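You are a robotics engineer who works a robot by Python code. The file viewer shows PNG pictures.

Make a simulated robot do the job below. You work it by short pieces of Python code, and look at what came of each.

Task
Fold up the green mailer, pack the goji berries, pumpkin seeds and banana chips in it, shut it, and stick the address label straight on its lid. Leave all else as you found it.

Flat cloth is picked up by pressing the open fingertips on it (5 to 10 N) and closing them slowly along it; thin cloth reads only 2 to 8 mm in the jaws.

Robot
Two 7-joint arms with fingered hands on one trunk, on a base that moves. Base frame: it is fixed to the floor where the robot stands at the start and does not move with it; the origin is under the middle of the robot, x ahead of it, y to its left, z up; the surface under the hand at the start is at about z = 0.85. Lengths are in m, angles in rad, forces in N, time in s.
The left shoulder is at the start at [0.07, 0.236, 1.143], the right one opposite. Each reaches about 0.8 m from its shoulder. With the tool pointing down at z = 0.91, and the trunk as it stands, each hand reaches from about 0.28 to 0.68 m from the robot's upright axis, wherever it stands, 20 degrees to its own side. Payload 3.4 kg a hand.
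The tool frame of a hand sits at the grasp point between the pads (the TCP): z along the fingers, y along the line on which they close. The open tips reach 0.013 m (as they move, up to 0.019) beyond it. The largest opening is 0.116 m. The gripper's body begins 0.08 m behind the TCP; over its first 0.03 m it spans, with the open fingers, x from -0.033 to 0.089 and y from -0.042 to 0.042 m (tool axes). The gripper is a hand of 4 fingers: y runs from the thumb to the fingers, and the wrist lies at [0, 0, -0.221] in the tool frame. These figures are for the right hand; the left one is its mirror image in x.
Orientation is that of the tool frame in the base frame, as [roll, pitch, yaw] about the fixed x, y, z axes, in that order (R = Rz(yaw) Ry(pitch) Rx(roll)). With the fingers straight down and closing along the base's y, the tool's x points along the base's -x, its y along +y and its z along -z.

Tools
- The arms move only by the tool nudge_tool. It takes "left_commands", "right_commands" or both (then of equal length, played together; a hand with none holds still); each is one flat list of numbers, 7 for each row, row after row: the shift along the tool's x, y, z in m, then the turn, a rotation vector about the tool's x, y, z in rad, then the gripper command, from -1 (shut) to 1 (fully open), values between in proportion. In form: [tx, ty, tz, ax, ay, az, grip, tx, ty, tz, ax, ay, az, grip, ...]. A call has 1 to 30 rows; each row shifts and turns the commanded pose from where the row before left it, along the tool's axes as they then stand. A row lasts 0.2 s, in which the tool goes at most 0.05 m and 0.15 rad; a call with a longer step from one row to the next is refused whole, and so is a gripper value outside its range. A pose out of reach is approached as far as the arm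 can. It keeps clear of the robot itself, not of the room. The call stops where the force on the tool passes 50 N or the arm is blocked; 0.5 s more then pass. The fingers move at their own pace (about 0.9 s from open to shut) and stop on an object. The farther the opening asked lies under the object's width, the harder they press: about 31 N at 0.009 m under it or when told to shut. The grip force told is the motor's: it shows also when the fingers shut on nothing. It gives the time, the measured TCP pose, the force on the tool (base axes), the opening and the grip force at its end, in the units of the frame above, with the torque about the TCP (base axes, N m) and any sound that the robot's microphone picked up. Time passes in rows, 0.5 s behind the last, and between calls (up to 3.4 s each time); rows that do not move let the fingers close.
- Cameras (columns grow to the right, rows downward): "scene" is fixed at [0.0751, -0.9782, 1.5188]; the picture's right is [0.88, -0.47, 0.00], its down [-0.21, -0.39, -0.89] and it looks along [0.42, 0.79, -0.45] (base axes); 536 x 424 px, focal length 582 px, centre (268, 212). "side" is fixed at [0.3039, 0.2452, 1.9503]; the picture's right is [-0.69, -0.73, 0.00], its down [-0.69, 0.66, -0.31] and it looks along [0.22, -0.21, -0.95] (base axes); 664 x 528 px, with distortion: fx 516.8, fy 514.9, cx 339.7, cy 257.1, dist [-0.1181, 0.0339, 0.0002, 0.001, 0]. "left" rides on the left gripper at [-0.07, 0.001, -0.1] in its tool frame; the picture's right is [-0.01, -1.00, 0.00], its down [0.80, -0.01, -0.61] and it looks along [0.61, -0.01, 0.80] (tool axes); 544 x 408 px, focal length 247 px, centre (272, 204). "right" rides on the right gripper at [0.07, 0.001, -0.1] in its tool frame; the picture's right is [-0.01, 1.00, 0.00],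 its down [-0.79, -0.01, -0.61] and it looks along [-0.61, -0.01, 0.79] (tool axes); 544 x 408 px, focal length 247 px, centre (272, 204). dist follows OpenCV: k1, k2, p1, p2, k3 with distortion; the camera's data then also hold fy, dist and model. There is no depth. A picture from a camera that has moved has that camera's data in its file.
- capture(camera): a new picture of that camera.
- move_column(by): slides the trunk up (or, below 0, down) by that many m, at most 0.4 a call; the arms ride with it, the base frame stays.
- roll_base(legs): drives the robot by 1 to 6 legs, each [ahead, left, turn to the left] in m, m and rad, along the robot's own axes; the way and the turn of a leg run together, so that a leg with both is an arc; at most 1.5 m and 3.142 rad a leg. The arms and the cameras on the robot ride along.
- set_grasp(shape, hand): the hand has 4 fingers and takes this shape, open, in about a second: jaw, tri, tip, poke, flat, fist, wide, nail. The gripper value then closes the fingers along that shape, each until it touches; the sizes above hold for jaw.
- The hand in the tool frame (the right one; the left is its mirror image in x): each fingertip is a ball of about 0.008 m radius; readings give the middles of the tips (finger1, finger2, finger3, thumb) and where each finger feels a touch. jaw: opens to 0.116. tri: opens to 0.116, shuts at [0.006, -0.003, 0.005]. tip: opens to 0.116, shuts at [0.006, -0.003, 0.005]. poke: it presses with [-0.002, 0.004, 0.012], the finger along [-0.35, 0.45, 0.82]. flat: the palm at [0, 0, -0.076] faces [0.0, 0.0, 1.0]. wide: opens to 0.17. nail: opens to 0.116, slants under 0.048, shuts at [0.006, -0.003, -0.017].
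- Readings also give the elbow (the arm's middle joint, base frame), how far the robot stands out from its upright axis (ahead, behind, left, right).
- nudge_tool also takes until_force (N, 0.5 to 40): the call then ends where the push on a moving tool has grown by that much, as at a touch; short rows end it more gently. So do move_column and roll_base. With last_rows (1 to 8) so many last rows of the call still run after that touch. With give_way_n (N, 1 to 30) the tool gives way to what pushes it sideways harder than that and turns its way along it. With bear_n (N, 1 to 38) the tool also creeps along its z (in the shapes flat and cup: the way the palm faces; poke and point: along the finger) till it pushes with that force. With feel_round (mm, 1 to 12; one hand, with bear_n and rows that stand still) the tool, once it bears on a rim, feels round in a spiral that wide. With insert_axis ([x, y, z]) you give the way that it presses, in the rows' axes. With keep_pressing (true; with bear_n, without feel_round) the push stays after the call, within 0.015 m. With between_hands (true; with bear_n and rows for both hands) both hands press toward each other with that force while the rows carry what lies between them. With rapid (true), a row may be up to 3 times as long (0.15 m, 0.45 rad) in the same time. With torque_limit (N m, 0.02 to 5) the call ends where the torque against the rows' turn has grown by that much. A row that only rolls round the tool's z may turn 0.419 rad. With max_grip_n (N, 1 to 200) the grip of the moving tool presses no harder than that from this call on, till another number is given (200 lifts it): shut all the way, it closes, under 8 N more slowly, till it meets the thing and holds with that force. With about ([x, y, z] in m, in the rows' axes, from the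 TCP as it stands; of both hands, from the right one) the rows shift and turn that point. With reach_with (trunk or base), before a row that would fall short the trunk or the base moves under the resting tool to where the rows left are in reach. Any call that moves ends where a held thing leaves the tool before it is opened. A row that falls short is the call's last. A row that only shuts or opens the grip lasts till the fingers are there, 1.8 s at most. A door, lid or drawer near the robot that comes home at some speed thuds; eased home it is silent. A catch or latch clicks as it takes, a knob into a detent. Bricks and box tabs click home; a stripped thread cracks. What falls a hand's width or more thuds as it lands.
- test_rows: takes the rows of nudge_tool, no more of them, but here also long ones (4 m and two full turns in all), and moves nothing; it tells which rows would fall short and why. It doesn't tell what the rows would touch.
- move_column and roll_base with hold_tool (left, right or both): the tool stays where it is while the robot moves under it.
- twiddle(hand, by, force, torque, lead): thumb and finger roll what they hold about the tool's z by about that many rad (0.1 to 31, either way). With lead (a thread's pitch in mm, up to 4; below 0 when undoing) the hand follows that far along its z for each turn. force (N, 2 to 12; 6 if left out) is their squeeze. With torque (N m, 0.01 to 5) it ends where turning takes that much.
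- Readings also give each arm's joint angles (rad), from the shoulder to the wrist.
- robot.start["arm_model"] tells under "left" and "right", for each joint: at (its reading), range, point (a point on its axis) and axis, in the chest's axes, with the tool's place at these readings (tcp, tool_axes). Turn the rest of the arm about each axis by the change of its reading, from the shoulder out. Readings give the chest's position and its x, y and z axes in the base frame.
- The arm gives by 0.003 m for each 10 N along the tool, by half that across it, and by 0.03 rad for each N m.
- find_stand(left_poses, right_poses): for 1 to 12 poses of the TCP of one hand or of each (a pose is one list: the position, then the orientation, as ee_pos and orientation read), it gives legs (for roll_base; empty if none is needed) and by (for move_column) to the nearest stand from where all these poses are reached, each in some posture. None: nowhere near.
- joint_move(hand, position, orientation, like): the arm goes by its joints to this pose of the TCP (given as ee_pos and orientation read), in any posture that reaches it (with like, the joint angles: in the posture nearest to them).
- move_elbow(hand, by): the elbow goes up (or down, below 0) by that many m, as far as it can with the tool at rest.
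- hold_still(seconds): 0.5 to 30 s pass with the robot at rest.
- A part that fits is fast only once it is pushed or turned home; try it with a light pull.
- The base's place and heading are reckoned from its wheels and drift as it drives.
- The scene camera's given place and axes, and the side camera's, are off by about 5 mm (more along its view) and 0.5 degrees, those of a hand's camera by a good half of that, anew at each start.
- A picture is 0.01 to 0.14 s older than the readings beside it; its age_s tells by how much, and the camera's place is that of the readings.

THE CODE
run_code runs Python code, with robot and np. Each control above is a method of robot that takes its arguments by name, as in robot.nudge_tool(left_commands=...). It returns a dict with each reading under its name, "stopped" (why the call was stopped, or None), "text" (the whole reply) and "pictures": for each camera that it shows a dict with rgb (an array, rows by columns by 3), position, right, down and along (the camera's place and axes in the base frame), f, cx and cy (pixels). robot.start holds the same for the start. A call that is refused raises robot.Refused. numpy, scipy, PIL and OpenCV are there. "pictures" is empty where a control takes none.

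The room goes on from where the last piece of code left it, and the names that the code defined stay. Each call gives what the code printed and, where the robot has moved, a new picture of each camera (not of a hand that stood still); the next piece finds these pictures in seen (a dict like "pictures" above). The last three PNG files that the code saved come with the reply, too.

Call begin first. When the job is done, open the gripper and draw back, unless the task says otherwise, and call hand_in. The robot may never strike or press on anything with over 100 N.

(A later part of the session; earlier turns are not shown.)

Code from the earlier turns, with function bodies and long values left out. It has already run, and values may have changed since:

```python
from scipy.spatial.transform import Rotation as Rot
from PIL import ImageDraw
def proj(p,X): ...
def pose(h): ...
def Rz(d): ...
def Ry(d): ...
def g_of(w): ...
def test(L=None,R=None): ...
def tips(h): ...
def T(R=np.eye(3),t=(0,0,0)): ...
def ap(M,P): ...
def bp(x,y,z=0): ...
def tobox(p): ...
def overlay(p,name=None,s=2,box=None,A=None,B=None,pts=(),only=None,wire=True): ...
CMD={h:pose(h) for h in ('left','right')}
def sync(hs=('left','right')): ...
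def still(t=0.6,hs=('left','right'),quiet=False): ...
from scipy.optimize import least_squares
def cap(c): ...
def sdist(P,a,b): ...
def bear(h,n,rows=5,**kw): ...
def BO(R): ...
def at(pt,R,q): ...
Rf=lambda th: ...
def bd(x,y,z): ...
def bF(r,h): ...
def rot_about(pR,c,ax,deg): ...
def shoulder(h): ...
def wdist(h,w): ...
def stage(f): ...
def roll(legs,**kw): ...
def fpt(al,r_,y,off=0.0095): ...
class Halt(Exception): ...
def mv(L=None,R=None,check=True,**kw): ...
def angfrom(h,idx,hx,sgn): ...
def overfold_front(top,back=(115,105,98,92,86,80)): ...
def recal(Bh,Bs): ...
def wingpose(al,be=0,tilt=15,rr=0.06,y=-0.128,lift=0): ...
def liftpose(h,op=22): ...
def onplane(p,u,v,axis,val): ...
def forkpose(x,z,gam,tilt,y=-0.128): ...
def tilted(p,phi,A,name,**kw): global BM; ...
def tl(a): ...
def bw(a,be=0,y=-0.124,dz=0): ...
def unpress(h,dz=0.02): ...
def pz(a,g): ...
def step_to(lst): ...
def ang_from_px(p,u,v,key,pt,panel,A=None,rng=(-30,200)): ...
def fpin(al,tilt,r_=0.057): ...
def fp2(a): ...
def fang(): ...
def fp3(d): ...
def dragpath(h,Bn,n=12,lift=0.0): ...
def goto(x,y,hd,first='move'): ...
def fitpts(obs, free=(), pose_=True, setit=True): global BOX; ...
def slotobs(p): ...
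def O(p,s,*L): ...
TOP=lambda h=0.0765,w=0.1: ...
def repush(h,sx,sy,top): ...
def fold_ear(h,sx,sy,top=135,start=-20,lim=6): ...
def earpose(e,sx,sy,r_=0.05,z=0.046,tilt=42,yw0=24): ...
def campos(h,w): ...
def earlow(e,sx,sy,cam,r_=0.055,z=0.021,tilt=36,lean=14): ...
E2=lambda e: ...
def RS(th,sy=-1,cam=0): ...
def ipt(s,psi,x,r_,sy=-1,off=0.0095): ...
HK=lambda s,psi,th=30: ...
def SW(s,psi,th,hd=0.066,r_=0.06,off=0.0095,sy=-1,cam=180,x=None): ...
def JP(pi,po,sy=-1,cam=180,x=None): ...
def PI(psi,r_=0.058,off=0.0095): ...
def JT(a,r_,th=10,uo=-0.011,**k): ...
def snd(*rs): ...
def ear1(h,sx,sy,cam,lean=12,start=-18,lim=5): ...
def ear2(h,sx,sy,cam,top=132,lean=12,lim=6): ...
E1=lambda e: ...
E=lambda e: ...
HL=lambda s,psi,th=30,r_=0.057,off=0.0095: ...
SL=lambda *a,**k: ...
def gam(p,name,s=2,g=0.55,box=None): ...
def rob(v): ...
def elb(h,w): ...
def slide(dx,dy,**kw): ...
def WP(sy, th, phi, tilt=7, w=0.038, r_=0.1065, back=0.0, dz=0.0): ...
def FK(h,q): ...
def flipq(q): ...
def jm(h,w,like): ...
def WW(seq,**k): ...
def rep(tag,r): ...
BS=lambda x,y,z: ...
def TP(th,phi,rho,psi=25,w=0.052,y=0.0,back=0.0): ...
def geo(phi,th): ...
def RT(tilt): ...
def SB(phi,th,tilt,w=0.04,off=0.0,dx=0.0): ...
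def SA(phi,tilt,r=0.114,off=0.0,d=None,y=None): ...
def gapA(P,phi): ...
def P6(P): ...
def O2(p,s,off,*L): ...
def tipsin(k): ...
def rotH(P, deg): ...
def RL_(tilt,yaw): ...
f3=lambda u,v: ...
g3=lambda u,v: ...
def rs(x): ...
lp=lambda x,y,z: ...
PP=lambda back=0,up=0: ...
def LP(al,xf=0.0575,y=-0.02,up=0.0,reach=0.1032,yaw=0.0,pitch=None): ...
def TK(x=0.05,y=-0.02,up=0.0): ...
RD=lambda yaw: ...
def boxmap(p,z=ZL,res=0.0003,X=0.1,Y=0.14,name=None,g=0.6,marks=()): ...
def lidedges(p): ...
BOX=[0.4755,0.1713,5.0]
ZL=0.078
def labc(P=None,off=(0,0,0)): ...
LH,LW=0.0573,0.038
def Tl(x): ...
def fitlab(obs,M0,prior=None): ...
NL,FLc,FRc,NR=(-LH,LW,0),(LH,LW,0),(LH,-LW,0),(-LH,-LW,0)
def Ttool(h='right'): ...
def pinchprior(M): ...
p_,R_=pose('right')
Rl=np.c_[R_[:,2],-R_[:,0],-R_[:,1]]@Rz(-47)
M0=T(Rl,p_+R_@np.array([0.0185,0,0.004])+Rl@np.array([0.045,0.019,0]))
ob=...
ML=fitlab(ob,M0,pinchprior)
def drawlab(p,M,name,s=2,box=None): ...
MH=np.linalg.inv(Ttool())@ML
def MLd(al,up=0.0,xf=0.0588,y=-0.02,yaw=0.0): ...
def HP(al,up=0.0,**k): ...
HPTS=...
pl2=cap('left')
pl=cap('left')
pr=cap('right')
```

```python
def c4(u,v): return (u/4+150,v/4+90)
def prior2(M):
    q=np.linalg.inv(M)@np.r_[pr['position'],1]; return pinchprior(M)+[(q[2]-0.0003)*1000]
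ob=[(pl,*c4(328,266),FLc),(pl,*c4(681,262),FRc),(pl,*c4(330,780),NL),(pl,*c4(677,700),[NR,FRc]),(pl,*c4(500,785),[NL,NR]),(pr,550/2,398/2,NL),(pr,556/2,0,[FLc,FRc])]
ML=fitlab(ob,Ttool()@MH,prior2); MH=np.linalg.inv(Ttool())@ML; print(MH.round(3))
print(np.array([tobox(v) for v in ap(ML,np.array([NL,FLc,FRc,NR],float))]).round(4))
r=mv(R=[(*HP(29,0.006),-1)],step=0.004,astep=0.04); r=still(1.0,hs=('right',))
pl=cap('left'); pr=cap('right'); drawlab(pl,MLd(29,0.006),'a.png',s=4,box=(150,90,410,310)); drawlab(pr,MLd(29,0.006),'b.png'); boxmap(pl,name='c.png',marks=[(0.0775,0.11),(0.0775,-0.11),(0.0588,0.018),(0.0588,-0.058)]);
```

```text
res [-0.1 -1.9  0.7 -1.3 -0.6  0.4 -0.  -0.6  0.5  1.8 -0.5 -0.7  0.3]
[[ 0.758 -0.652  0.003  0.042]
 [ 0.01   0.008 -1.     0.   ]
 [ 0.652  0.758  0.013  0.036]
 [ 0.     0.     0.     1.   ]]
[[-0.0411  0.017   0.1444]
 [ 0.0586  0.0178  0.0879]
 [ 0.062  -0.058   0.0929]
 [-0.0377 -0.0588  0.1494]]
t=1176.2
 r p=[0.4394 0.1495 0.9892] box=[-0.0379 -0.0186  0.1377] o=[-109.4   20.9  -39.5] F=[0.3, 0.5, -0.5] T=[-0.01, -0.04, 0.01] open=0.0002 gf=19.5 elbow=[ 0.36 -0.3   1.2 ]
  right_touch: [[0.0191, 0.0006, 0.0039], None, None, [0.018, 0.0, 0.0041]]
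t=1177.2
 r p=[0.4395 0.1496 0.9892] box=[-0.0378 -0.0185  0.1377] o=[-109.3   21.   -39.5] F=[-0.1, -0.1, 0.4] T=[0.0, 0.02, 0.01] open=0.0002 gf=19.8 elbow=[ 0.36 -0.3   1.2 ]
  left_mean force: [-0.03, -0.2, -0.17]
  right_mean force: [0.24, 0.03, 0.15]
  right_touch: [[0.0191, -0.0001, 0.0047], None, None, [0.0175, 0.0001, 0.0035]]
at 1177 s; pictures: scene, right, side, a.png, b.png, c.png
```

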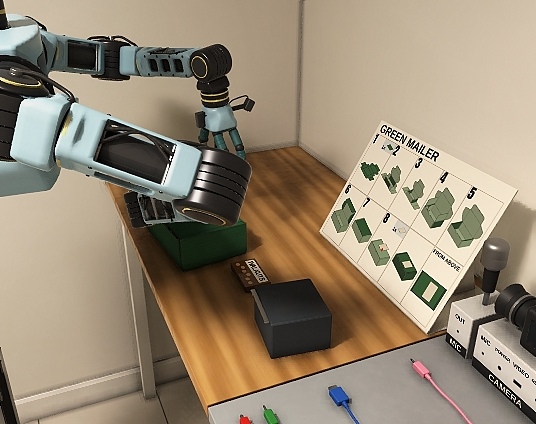

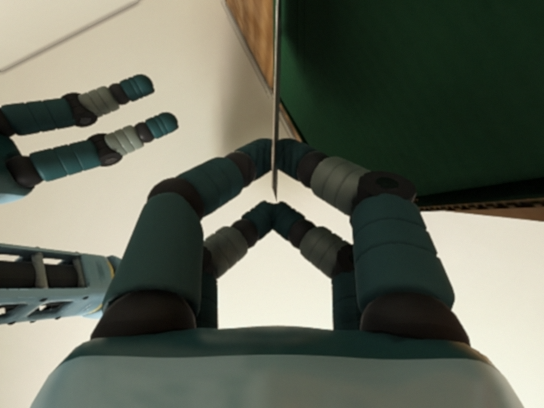

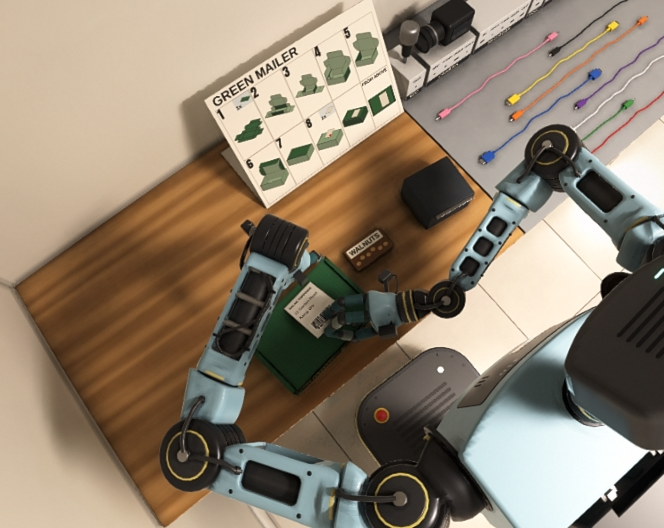

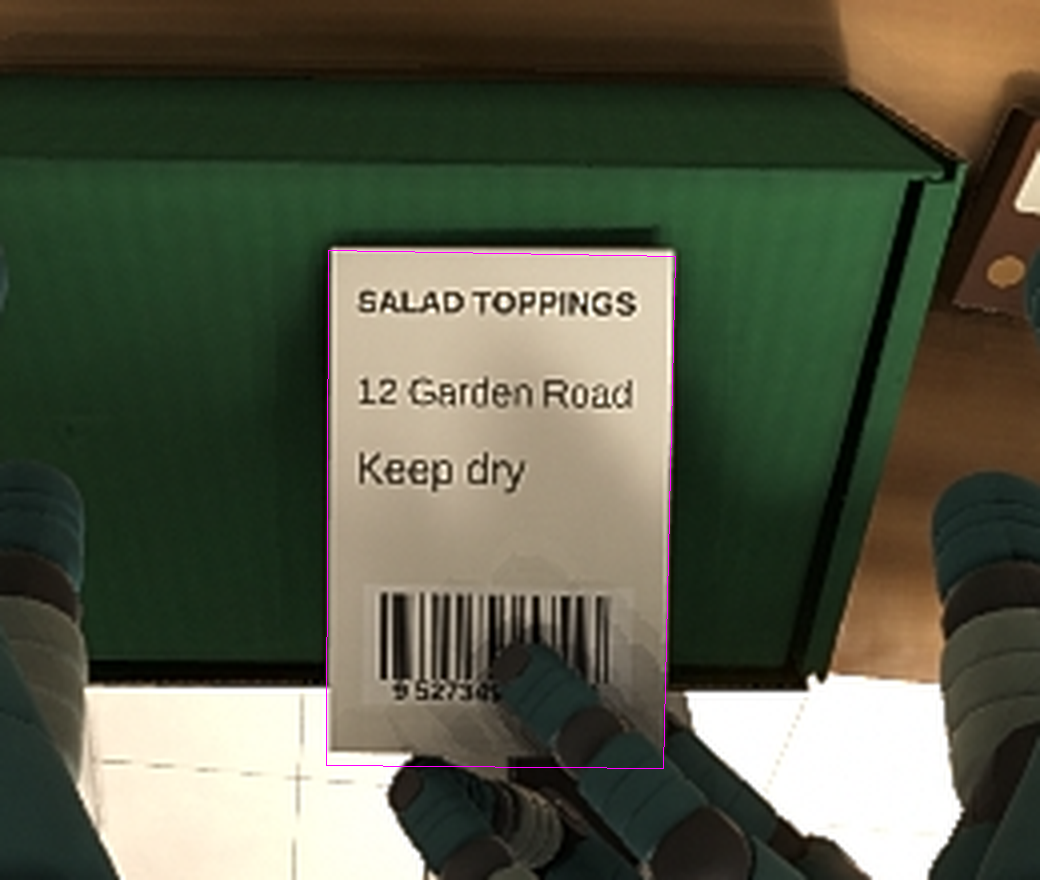

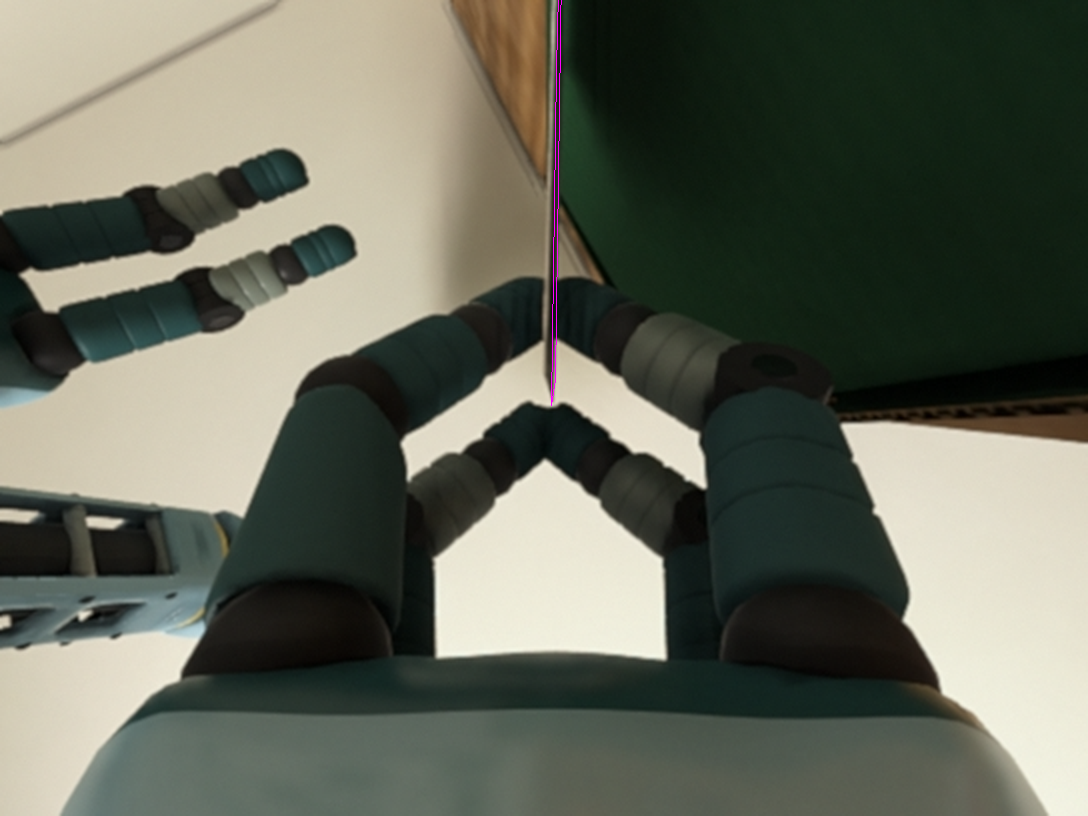

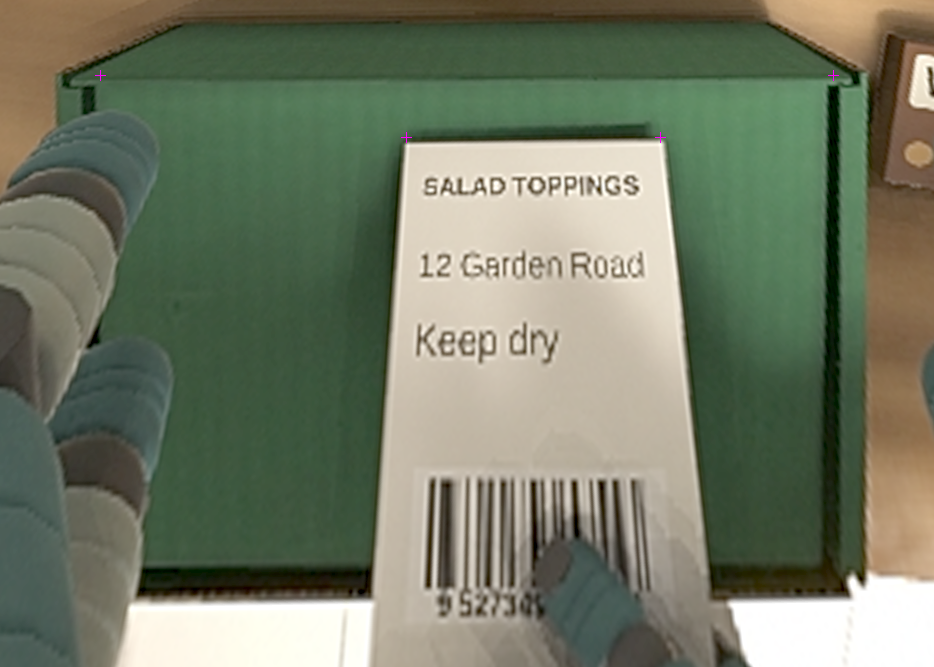

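```python
P=HP(29,-0.0015,yaw=-0.6); print({k:tobox(P[0]+P[1]@np.array(v)).round(3).tolist() for k,v in HPTS.items()})
r=mv(R=[(*HP(29,0.004,yaw=-0.6),-1),(*P,-1)],step=0.002,astep=0.03,until_force=2.5); r=still(1.0,hs=('right',))
pl=cap('left'); boxmap(pl,name='a.png',marks=[(0.0775,0.11),(0.0775,-0.11),(0.0588,0.018),(0.0588,-0.058)]);
```

```text
{'tipR': [-0.028, -0.027, 0.115], 'tipL': [-0.053, -0.002, 0.129], 'knR': [-0.072, -0.061, 0.096], 'knL': [-0.097, -0.036, 0.109], 'bodyR': [-0.085, -0.1, 0.106], 'bodyL': [-0.128, -0.056, 0.13], 'cam': [-0.035, -0.137, 0.109], 'upR': [-0.029, -0.062, 0.176], 'wrist': [-0.169, -0.186, 0.198]}
t=1178.6
 r p=[0.4391 0.15   0.9827] box=[-0.0381 -0.018   0.1312] o=[-108.8   21.1  -39.9] F=[0.0, -0.1, 0.9] T=[0.01, -0.06, -0.03] open=0.0002 gf=19.8 elbow=[ 0.36 -0.3   1.19]
  right_touch: [[0.0178, -0.0001, 0.004], None, None, [0.0176, 0.0003, 0.0033]]
t=1179.6
 r p=[0.4392 0.15   0.9826] box=[-0.038  -0.0181  0.1311] o=[-108.8   21.1  -39.9] F=[0.1, -0.5, 0.7] T=[0.01, -0.07, 0.02] open=0.0002 gf=19.8 elbow=[ 0.36 -0.3   1.19]
  left_mean force: [0.01, -0.08, 0.15]
  right_mean force: [-0.26, -0.2, 0.28]
  right_touch: [[0.0179, -0.0004, 0.004], None, None, [0.0179, -0.0004, 0.0037]]
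at 1180 s; pictures: scene, right, side, a.png
```

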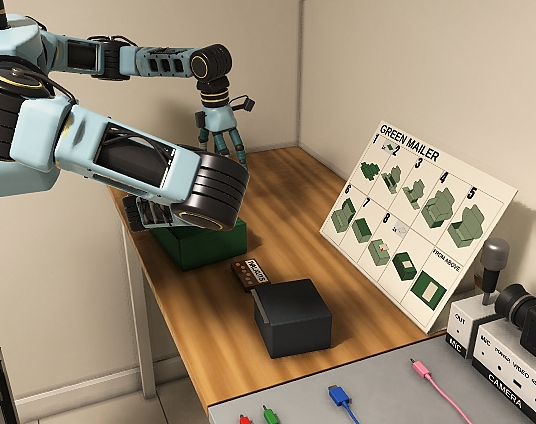

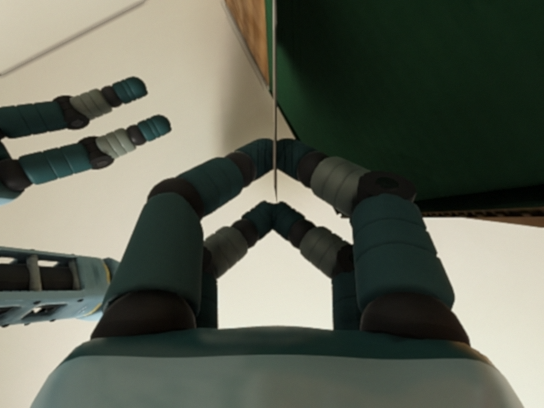

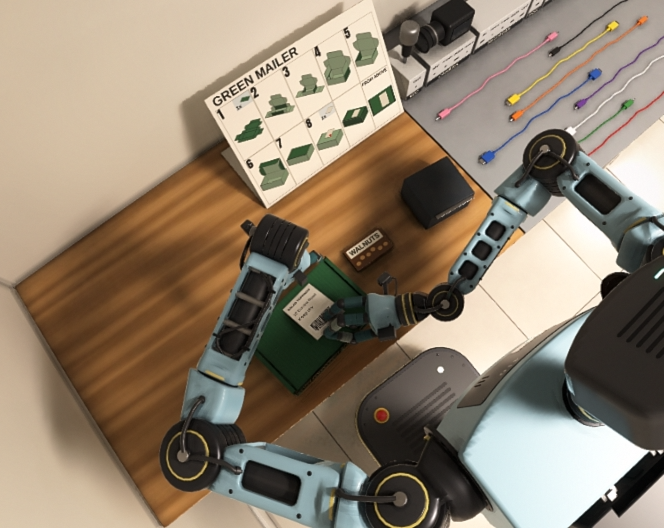

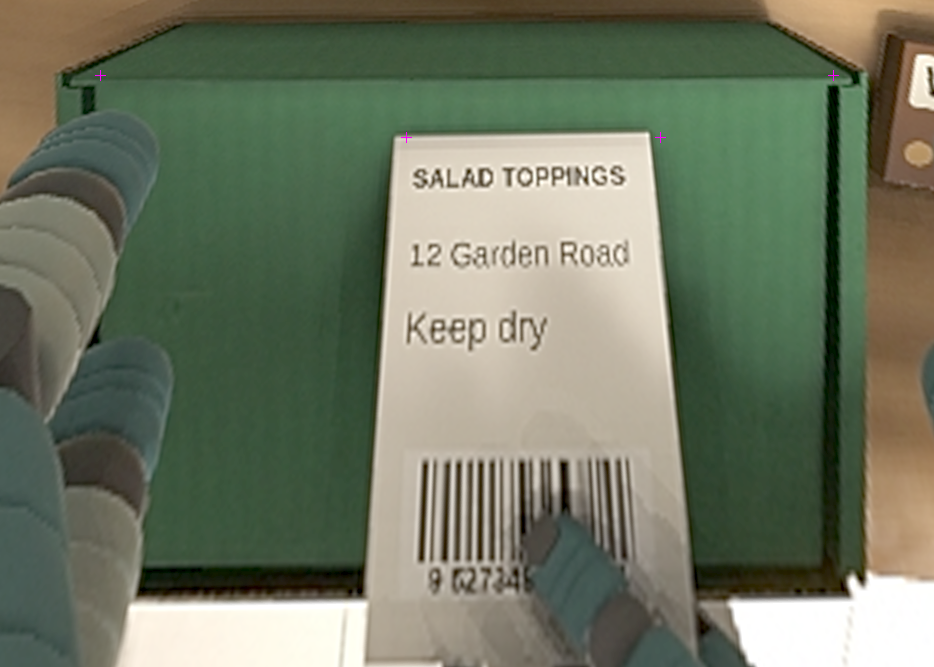

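```python
k=dict(yaw=-1.2,y=-0.0232,xf=0.0575)
r=mv(R=[(*HP(29,0.003,yaw=-0.6),-1),(*HP(29,0.003,**k),-1)],step=0.002,astep=0.03,quiet=True); still(0.6,quiet=True)
r=mv(R=[(*HP(29,-0.001,**k),-1)],step=0.001,astep=0.03,quiet=True); r=still(1.0,hs=('right',))
pl=cap('left'); boxmap(pl,name='a.png',marks=[(0.0775,0.11),(0.0775,-0.11),(0.0588,0.018),(0.0588,-0.058)]);
```

```text
t=1183.6
 r p=[0.4369 0.1454 0.9832] box=[-0.0407 -0.0224  0.1317] o=[-108.9   21.1  -40.5] F=[-0.2, -0.5, 0.4] T=[-0.01, -0.05, -0.02] open=0.0002 gf=20.0 elbow=[ 0.36 -0.3   1.19]
  left_mean force: [-0.09, -0.08, 0.06]
  right_mean force: [-0.04, 0.02, 0.41]
  right_touch: [[0.0193, -0.0002, 0.0036], None, None, [0.0189, 0.0002, 0.0047]]
at 1184 s; pictures: scene, right, side, a.png
```

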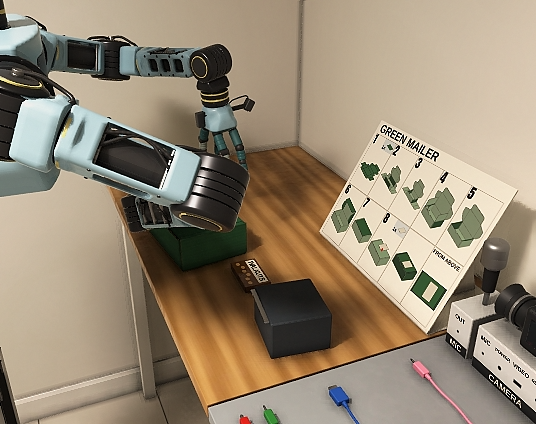

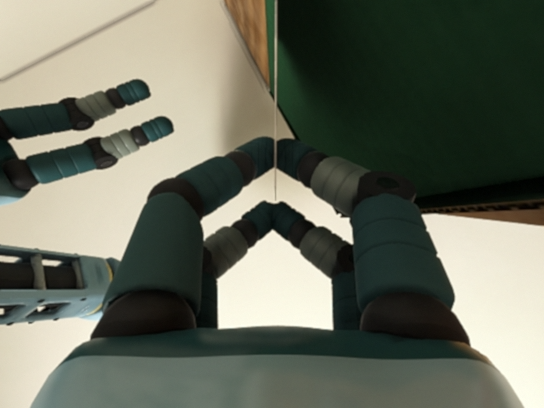

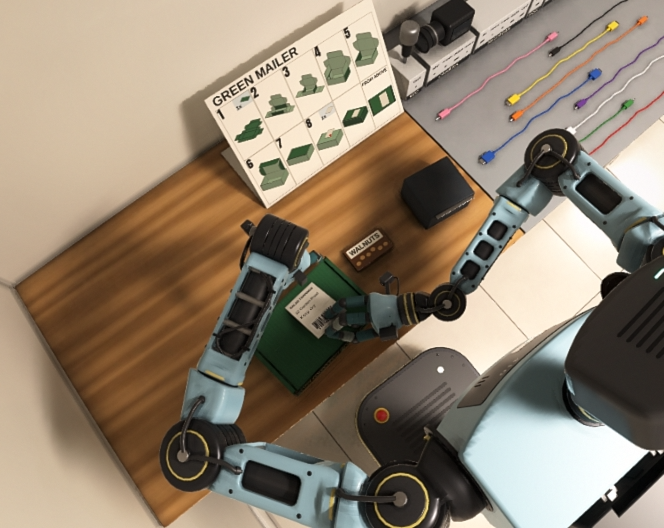

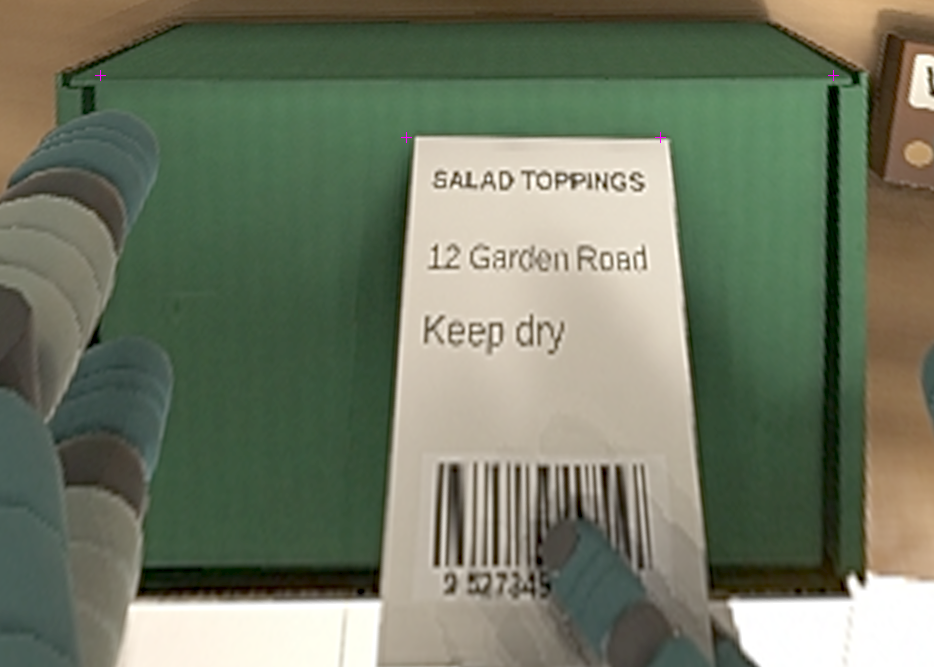

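```python
k2=dict(yaw=-1.1,y=-0.0185,xf=0.0575)
r=mv(R=[(*HP(29,0.003,**k),-1),(*HP(29,0.003,**k2),-1)],step=0.002,astep=0.03,quiet=True); still(0.6,quiet=True)
r=mv(R=[(*HP(29,-0.001,**k2),-1)],step=0.001,astep=0.03,quiet=True); r=still(1.0,hs=('right',))
pl=cap('left'); boxmap(pl,name='a.png',marks=[(0.0775,0.11),(0.0775,-0.11),(0.0588,0.018),(0.0588,-0.058)])
GT=g_of(0.032)
r=mv(L=[(*TK(x=0.055,y=-0.018,up=0.07),GT),(*TK(x=0.0505,y=-0.018,up=0.016),GT)],step=0.012); r=still(0.8)
print(np.array([tobox(v) for v in tips('left')]).round(4))
pl=cap('left'); boxmap(pl,name='b.png',marks=[(0.0775,0.11),(0.0775,-0.11),(0.0588,0.018),(0.0588,-0.058)]);
```

```text
t=1187.5
 r p=[0.4372 0.1507 0.9816] box=[-0.0399 -0.0172  0.1301] o=[-108.9   21.1  -40.5] F=[-0.3, 0.6, 0.4] T=[0.0, 0.0, 0.02] open=0.0002 gf=19.7 elbow=[ 0.36 -0.29  1.19]
  left_mean force: [-0.01, 0.08, -0.04]
  right_mean force: [-0.13, -0.14, -0.01]
  right_touch: [[0.018, 0.0002, 0.0036], None, None, [0.0173, -0.0003, 0.0034]]
t=1189.6
 l p=[0.5465 0.1613 0.9581] box=[ 0.0699 -0.0162  0.1066] o=[ 179.9    0.  -175.2] F=[0.5, -0.9, -0.2] T=[0.03, 0.0, 0.0] open=0.0332 gf=0.1 elbow=[0.37 0.41 1.2 ]
  right_touch: [[0.018, 0.0014, 0.0041], None, None, [0.0189, 0.0005, 0.0037]]
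t=1190.4
 l p=[0.5465 0.1613 0.9583] box=[ 0.0699 -0.0162  0.1068] o=[ 179.9    0.  -175.2] F=[-1.2, -0.4, -0.3] T=[0.07, -0.01, 0.01] open=0.0324 gf=0.1 elbow=[0.37 0.41 1.2 ]
 r p=[0.4371 0.1507 0.9817] box=[-0.04   -0.0172  0.1302] o=[-108.9   21.1  -40.5] F=[-0.5, -0.6, 1.2] T=[0.02, -0.02, 0.02] open=0.0002 gf=19.9 elbow=[ 0.36 -0.29  1.19]
  left_mean force: [0.21, 0.07, 0.16]
  right_mean force: [-0.25, -0.1, 0.26]
  right_touch: [[0.0177, 0.0009, 0.0033], None, None, [0.0191, 0.0008, 0.0046]]
[[ 0.0887  0.0078  0.1028]
 [ 0.051   0.0082  0.1024]
 [ 0.0505 -0.0397  0.101 ]
 [ 0.0883 -0.0416  0.1019]]
at 1190 s; pictures: scene, right, left, side, a.png, b.png
```

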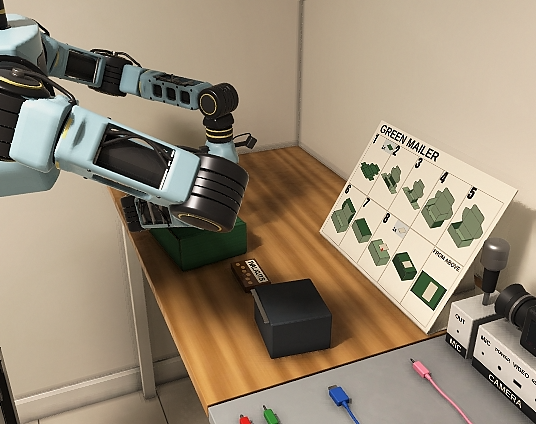

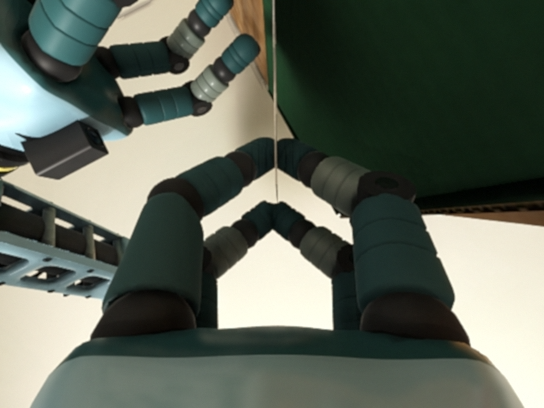

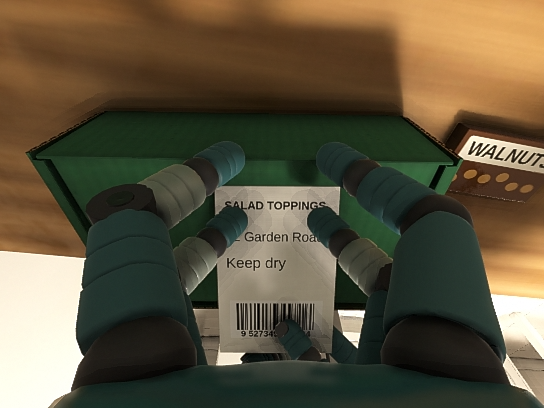

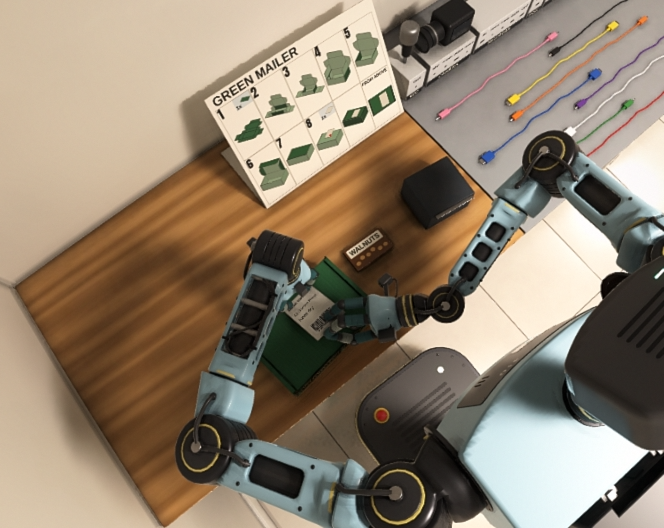

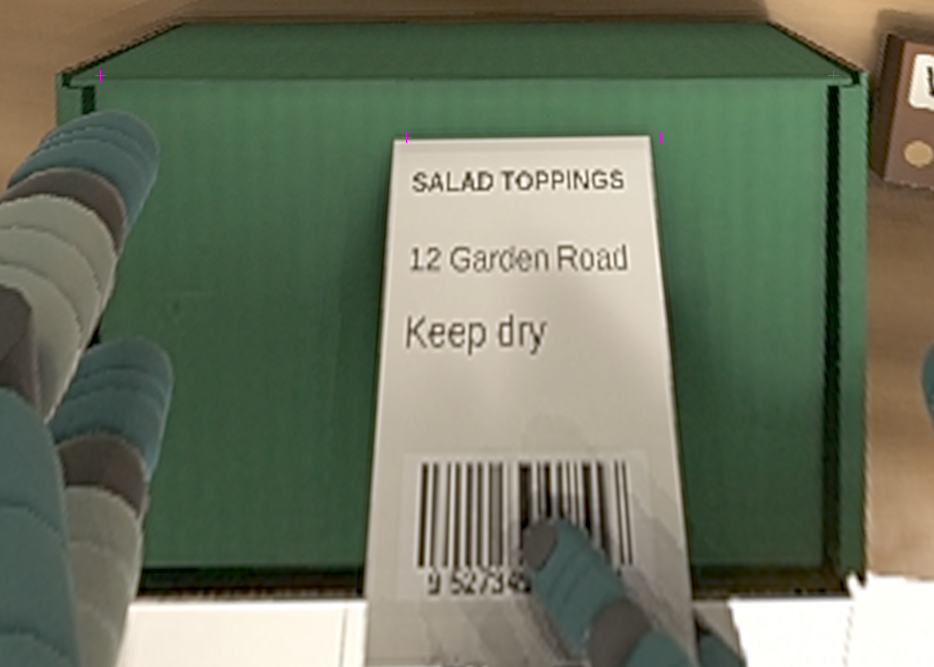

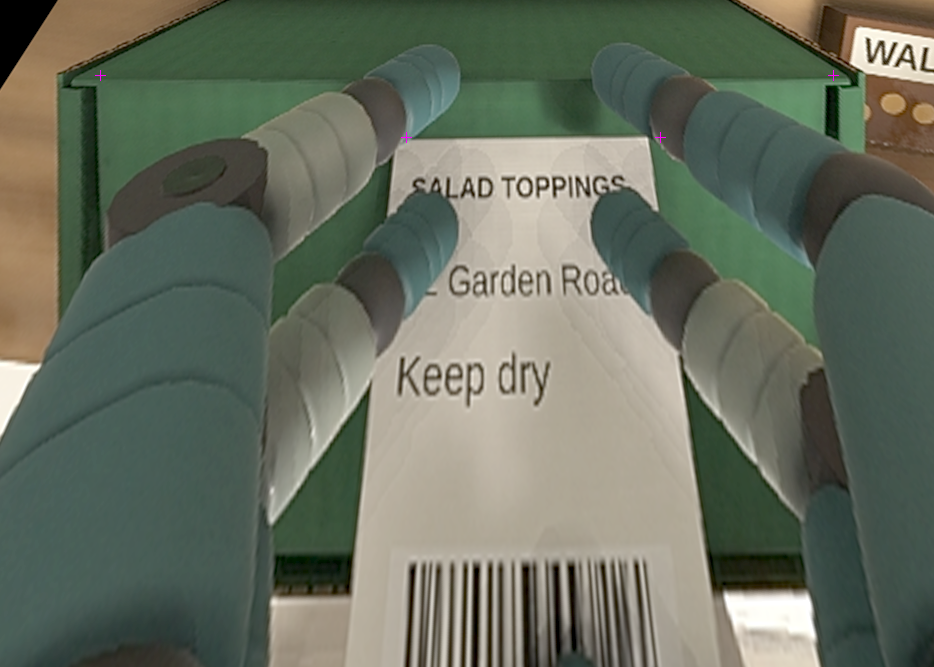

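```python
k3=dict(yaw=-1.9,y=-0.0185,xf=0.0575)
r=mv(R=[(*HP(29,-0.001,**k3),-1)],step=0.001,astep=0.03,quiet=True)
r=mv(L=[(*TK(x=0.0505,y=-0.018,up=0.009),GT)],step=0.002,until_force=2.0,quiet=True)
r=bear('left',2.5,rows=10,keep_pressing=True); r=still(0.8); rep('tack',r)
print(np.array([tobox(v) for v in tips('left')]).round(4))
pl=cap('left'); boxmap(pl,name='b.png',marks=[(0.0775,0.11),(0.0775,-0.11),(0.0588,0.018),(0.0588,-0.058)]);
```

```text
t=1195.0
 l p=[0.5465 0.1585 0.9501] box=[ 0.0696 -0.0189  0.0986] o=[ 179.9   -0.1 -175.2] F=[1.4, 0.2, 3.4] T=[0.08, 0.06, 0.01] open=0.0324 gf=0.2 elbow=[0.37 0.41 1.2 ]
  left_mean force: [0.76, 0.24, 2.42]
  left_still pressing with: 2.5
  left_touch: [None, [0.0228, 0.0269, 0.0146], None, None]
  right_mean force: [-0.24, -0.11, -0.06]
  right_touch: [[0.0179, 0.002, 0.0037], None, None, [0.0193, 0.0001, 0.0041]]
t=1195.8
 l p=[0.5465 0.1584 0.9506] box=[ 0.0696 -0.019   0.0991] o=[ 179.9   -0.1 -175.2] F=[2.3, -0.2, 3.1] T=[0.09, 0.07, -0.07] open=0.0318 gf=0.1 elbow=[0.37 0.41 1.2 ]
 r p=[0.4383 0.1524 0.9806] box=[-0.0387 -0.0156  0.1291] o=[-108.9   21.1  -41.3] F=[-0.2, -0.4, 0.1] T=[0.04, -0.04, 0.0] open=0.0002 gf=20.0 elbow=[ 0.36 -0.29  1.19]
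  left_mean force: [1.01, -0.23, 2.69]
  left_still pressing with: 2.5
  left_touch: [None, [0.0232, 0.026, 0.0143], None, None]
  right_mean force: [-0.18, -0.15, -0.01]
  right_touch: [[0.0178, 0.001, 0.0039], None, None, [0.0189, -0.0005, 0.0042]]
tack L [ 1.  -0.3  2.7] [ 0.1   0.06 -0.07] R [-0.2 -0.1 -0. ] [ 0.04 -0.04  0.  ] []
[[ 0.0885  0.0049  0.0951]
 [ 0.0506  0.0046  0.094 ]
 [ 0.0502 -0.0426  0.0933]
 [ 0.088  -0.0445  0.0941]]
at 1196 s; pictures: scene, left, side, b.png
```

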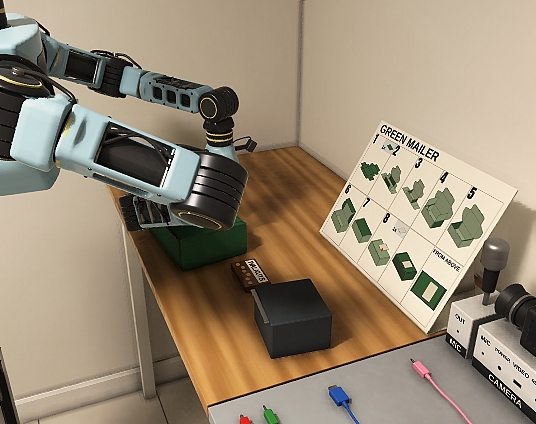

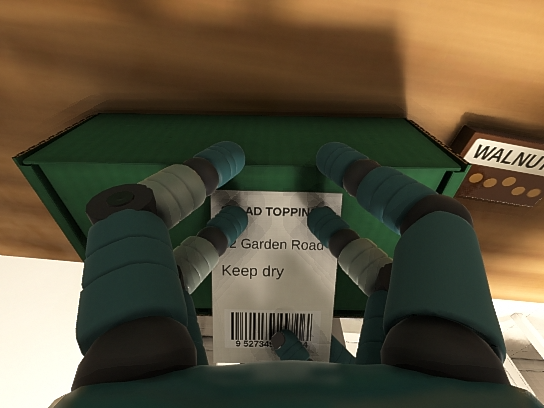

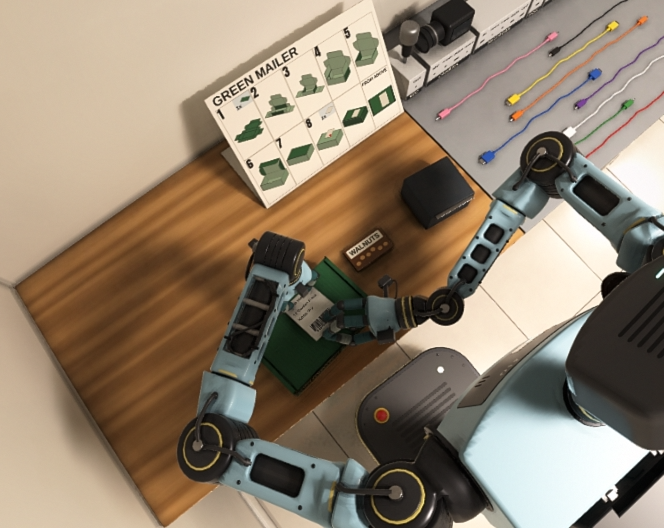

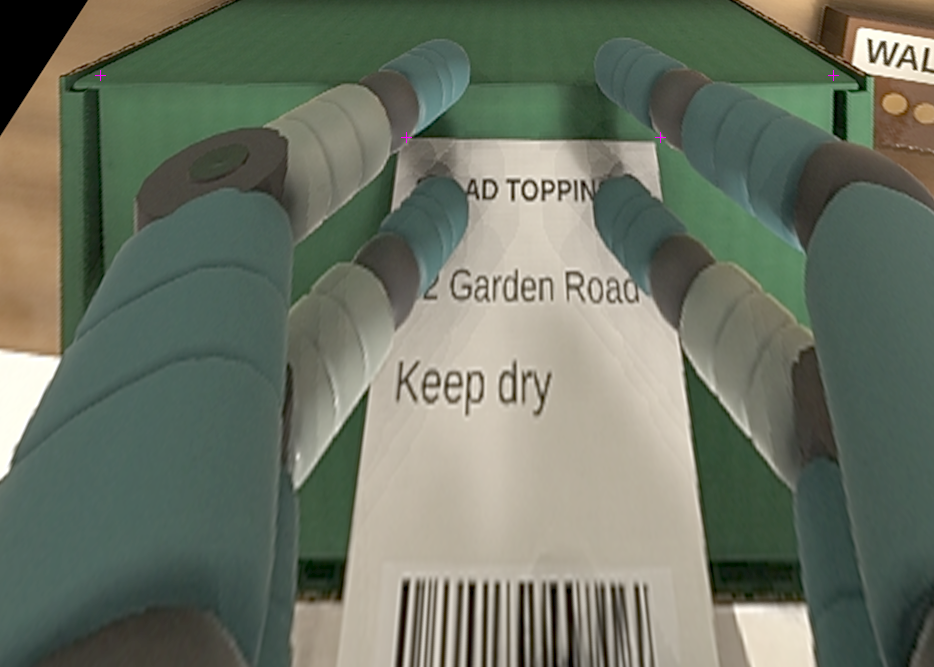

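```python
def rotabout(P,c,ax,deg):
    Rr=Rot.from_rotvec(np.radians(deg)*np.array(ax)).as_matrix(); return (c+Rr@(P[0]-c),Rr@P[1])
for i in range(2):
    sync(['left']); c=tips('left')[1]
    r=mv(L=[(*rotabout(CMD['left'],c,bd(1,0,0),1.2),GT)],step=0.001,astep=0.01,quiet=True)
    r=bear('left',3.0,rows=8,keep_pressing=True); r=still(0.8,quiet=True); rep('tack',r); print(r.get('left_touch'))
    if r.get('left_touch') and r['left_touch'][2] is not None: break
pl=cap('left'); boxmap(pl,name='b.png',marks=[(0.0775,0.11),(0.0775,-0.11),(0.0588,0.018),(0.0588,-0.058)]);
```

```text
t=1198.8
 l p=[0.5461 0.1586 0.9506] box=[ 0.0692 -0.0188  0.0991] o=[ 179.    -0.3 -175.1] F=[1.0, 0.0, 3.8] T=[-0.11, 0.1, 0.02] open=0.0320 gf=0.0 elbow=[0.37 0.4  1.2 ]
  left_mean force: [1.38, -0.37, 3.18]
  left_still pressing with: 3
  left_touch: [None, None, [0.0228, -0.0258, 0.0136], None]
  right_mean force: [-0.05, -0.06, -0.24]
  right_touch: [[0.0175, 0.0008, 0.0039], None, None, [0.0184, -0.0001, 0.0043]]
tack L [ 0.1 -0.1  3. ] [-0.11  0.08  0.  ] R [-0.1 -0.2 -0.4] [0.02 0.02 0.01] []
[None, None, [0.0233, -0.0265, 0.0139], None]
at 1200 s; pictures: scene, side, b.png
```

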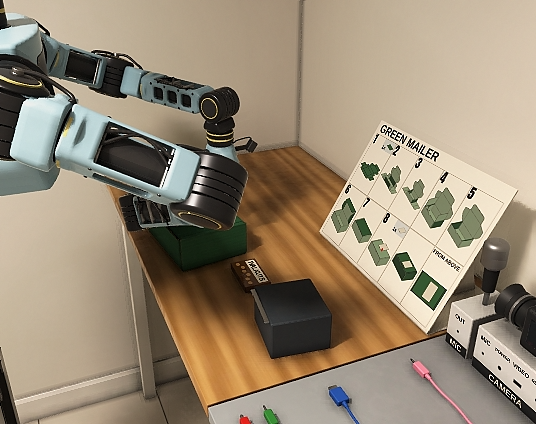

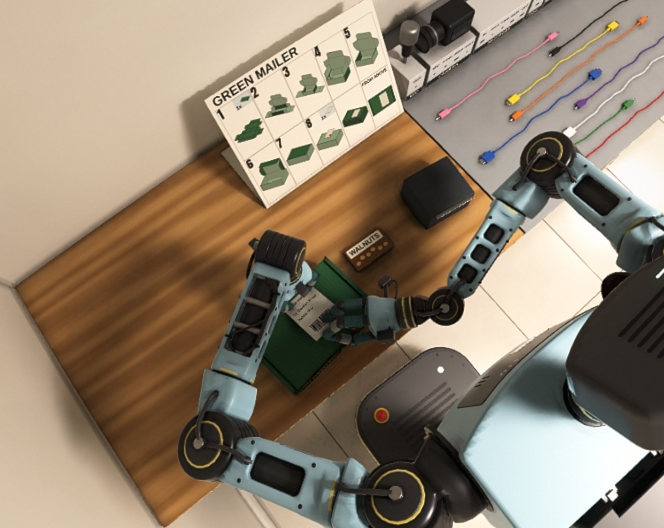

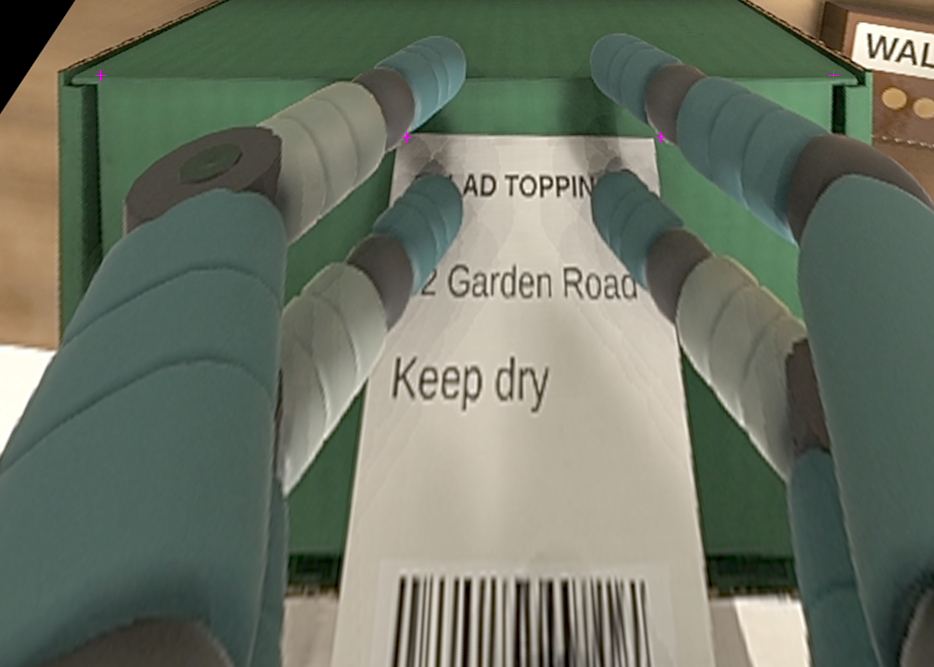

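```python
sync(['left']); c=tips('left')[2]
r=mv(L=[(*rotabout(CMD['left'],c,bd(1,0,0),-0.55),GT)],step=0.001,astep=0.01,quiet=True)
r=bear('left',3.0,rows=8,keep_pressing=True); r=still(0.8,quiet=True); rep('tack',r); print(r.get('left_touch'))
pl=cap('left'); boxmap(pl,name='a.png',marks=[(0.0775,0.11),(0.0775,-0.11),(0.0588,0.018),(0.0588,-0.058)])
OR=0.008; QT=np.array([0.019,0.008+OR/2,0.005])
p0,R0=CMD['right']; T0=tobox(p0+R0@np.array([0.019,0.008,0.005])); print(T0)
zh=R0[:,2]; axp=np.cross([0,0,1],zh); axp/=np.linalg.norm(axp)
def RH(al,s,dp,dz=0.0):
    a=np.radians(al); c=bp(0.0585-s*np.cos(a)-0.008*np.sin(a),T0[1],ZL+s*np.sin(a)-0.008*np.cos(a)+dz)
    return at(c,Rot.from_rotvec(np.radians(dp)*axp).as_matrix()@R0,QT)
seq=[(28,0.098,0),(27,0.102,3),(24,0.103,9),(20,0.103,16),(16,0.103,22),(12.5,0.103,28)]
for q in seq:
    P=RH(*q); print(q,tobox(P[0]+P[1]@QT).round(4),{k:tobox(P[0]+P[1]@(np.array(v)+[0,0.002,0])).round(3).tolist() for k,v in HPTS.items() if k in('tipL','knR','bodyR','cam')})
t=test(R=[(*RH(*q),g_of(OR)) for q in seq]+[(*RH(6,0.135,28,dz=0.008),g_of(OR))])
```

```text
t=1202.2
 l p=[0.5467 0.1582 0.9499] box=[ 0.0698 -0.0193  0.0984] o=[ 179.4   -0.1 -175.2] F=[0.4, 0.4, 3.4] T=[-0.05, 0.09, -0.04] open=0.0320 gf=0.0 elbow=[0.37 0.4  1.2 ]
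  left_mean force: [0.94, 0.22, 2.59]
  left_still pressing with: 3
  left_touch: [None, [0.0224, 0.0265, 0.0143], [0.0235, -0.0269, 0.0135], None]
  right_mean force: [-0.06, 0.04, -0.07]
  right_touch: [[0.0178, 0.0007, 0.0041], None, None, [0.018, -0.0003, 0.0043]]
tack L [0.9 0.1 3.4] [ 0.08  0.08 -0.05] R [-0.9 -0.4 -0.2] [-0.03 -0.06 -0.02] []
[None, [0.0224, 0.0261, 0.0144], None, None]
[-0.0294 -0.0238  0.1157]
(28, 0.098, 0) [-0.0318 -0.0238  0.1169] {'tipL': [-0.055, 0.002, 0.133], 'knR': [-0.076, -0.056, 0.099], 'bodyR': [-0.089, -0.095, 0.11], 'cam': [-0.04, -0.134, 0.113]}
(27, 0.102, 3) [-0.036  -0.0238  0.1172] {'tipL': [-0.059, 0.002, 0.133], 'knR': [-0.081, -0.057, 0.102], 'bodyR': [-0.094, -0.095, 0.115], 'cam': [-0.045, -0.134, 0.118]}
(24, 0.103, 9) [-0.0388 -0.0238  0.1126] {'tipL': [-0.061, 0.004, 0.127], 'knR': [-0.084, -0.058, 0.103], 'bodyR': [-0.096, -0.095, 0.12], 'cam': [-0.047, -0.133, 0.123]}
(20, 0.103, 16) [-0.041  -0.0238  0.1057] {'tipL': [-0.062, 0.005, 0.119], 'knR': [-0.087, -0.058, 0.103], 'bodyR': [-0.097, -0.094, 0.124], 'cam': [-0.048, -0.132, 0.127]}
(16, 0.103, 22) [-0.0427 -0.0238  0.0987] {'tipL': [-0.063, 0.006, 0.111], 'knR': [-0.089, -0.058, 0.102], 'bodyR': [-0.098, -0.092, 0.126], 'cam': [-0.048, -0.13, 0.129]}
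(12.5, 0.103, 28) [-0.0438 -0.0238  0.0925] {'tipL': [-0.063, 0.007, 0.104], 'knR': [-0.089, -0.058, 0.102], 'bodyR': [-0.097, -0.09, 0.129], 'cam': [-0.047, -0.127, 0.131]}
every row is in reach
right fingertips at the last pose, as now bent (base frame): [[0.407, 0.142, 0.948], [0.385, 0.171, 0.961], [0.39, 0.174, 0.965], [0.413, 0.147, 0.954]]
at 1203 s; pictures: scene, side, a.png
```

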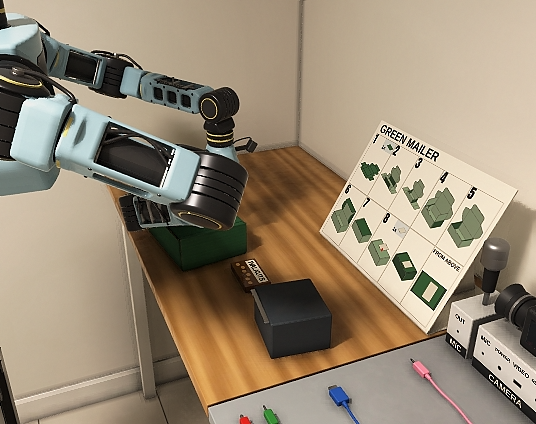

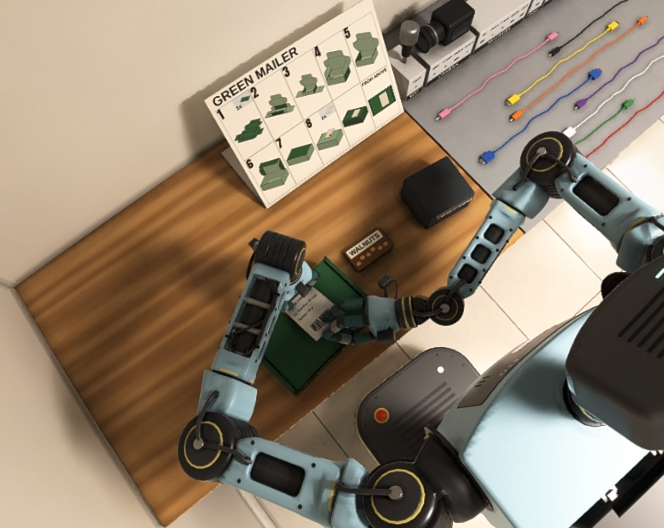

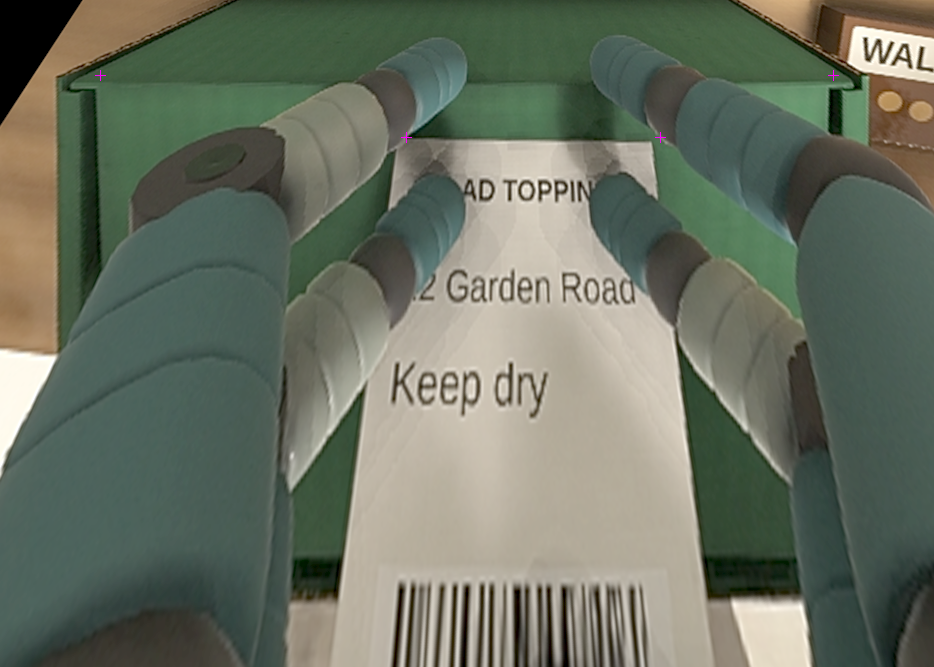

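```python
def RH(al,s,dp,dz=0.0):
    a=np.radians(al); c=bp(0.0585-s*np.cos(a)-0.008*np.sin(a),T0[1],ZL+s*np.sin(a)-0.008*np.cos(a)+dz)
    return at(c,Rz(0.4*dp)@Rot.from_rotvec(np.radians(dp)*axp).as_matrix()@R0,QT)
GO=g_of(OR)
r=mv(R=[(p0,R0,GO)],quiet=True); r=still(0.6,quiet=True); rep('open',r); print(r.get('right_touch'),r.get('left_touch'),r['right_opening'])
for q in [(26.5,0.098,2),(25,0.102,6),(23,0.103,11)]:
    r=mv(R=[(*RH(*q),GO)],step=0.0015,astep=0.03,quiet=True); r=still(0.5,quiet=True); rep(str(q),r); print('  ',r.get('left_still pressing with'),[x is not None for x in (r.get('left_touch') or [None]*4)],[x is not None for x in (r.get('right_touch') or [None]*4)])
pl=cap('left'); boxmap(pl,name='a.png',marks=[(0.0775,0.11),(0.0775,-0.11),(0.0588,0.018),(0.0588,-0.058)]); pr=cap('right'); gam(pr,'b.png',2,0.6)
```

```text
open L [0.8 0.5 2.8] [0.03 0.04 0.  ] R [-0.1  0.  -0.7] [ 0.01 -0.03 -0.03] []
[[0.0174, 0.0041, 0.004], None, None, None] [None, [0.0229, 0.0262, 0.014], [0.0232, -0.0259, 0.0136], None] 0.008
(26.5, 0.098, 2) L [ 0.8 -0.3  2.6] [-0.04  0.01  0.01] R [ 0.2 -0.1 -0.7] [-0.02 -0.02  0.02] []
   3 [False, True, True, False] [False, False, False, False]
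(25, 0.102, 6) L [ 0.8 -0.2  3.1] [-0.02  0.05  0.03] R [-0.4 -0.2 -0.2] [-0.01  0.03  0.03] []
   3 [False, True, True, False] [True, False, False, False]
(23, 0.103, 11) L [0.1 0.  2.3] [-0.1   0.05  0.07] R [-0.3  0.1 -0.4] [-0.   -0.04 -0.01] []
   3 [False, False, True, False] [True, False, False, False]
at 1210 s; pictures: scene, right, side, a.png, b.png
```

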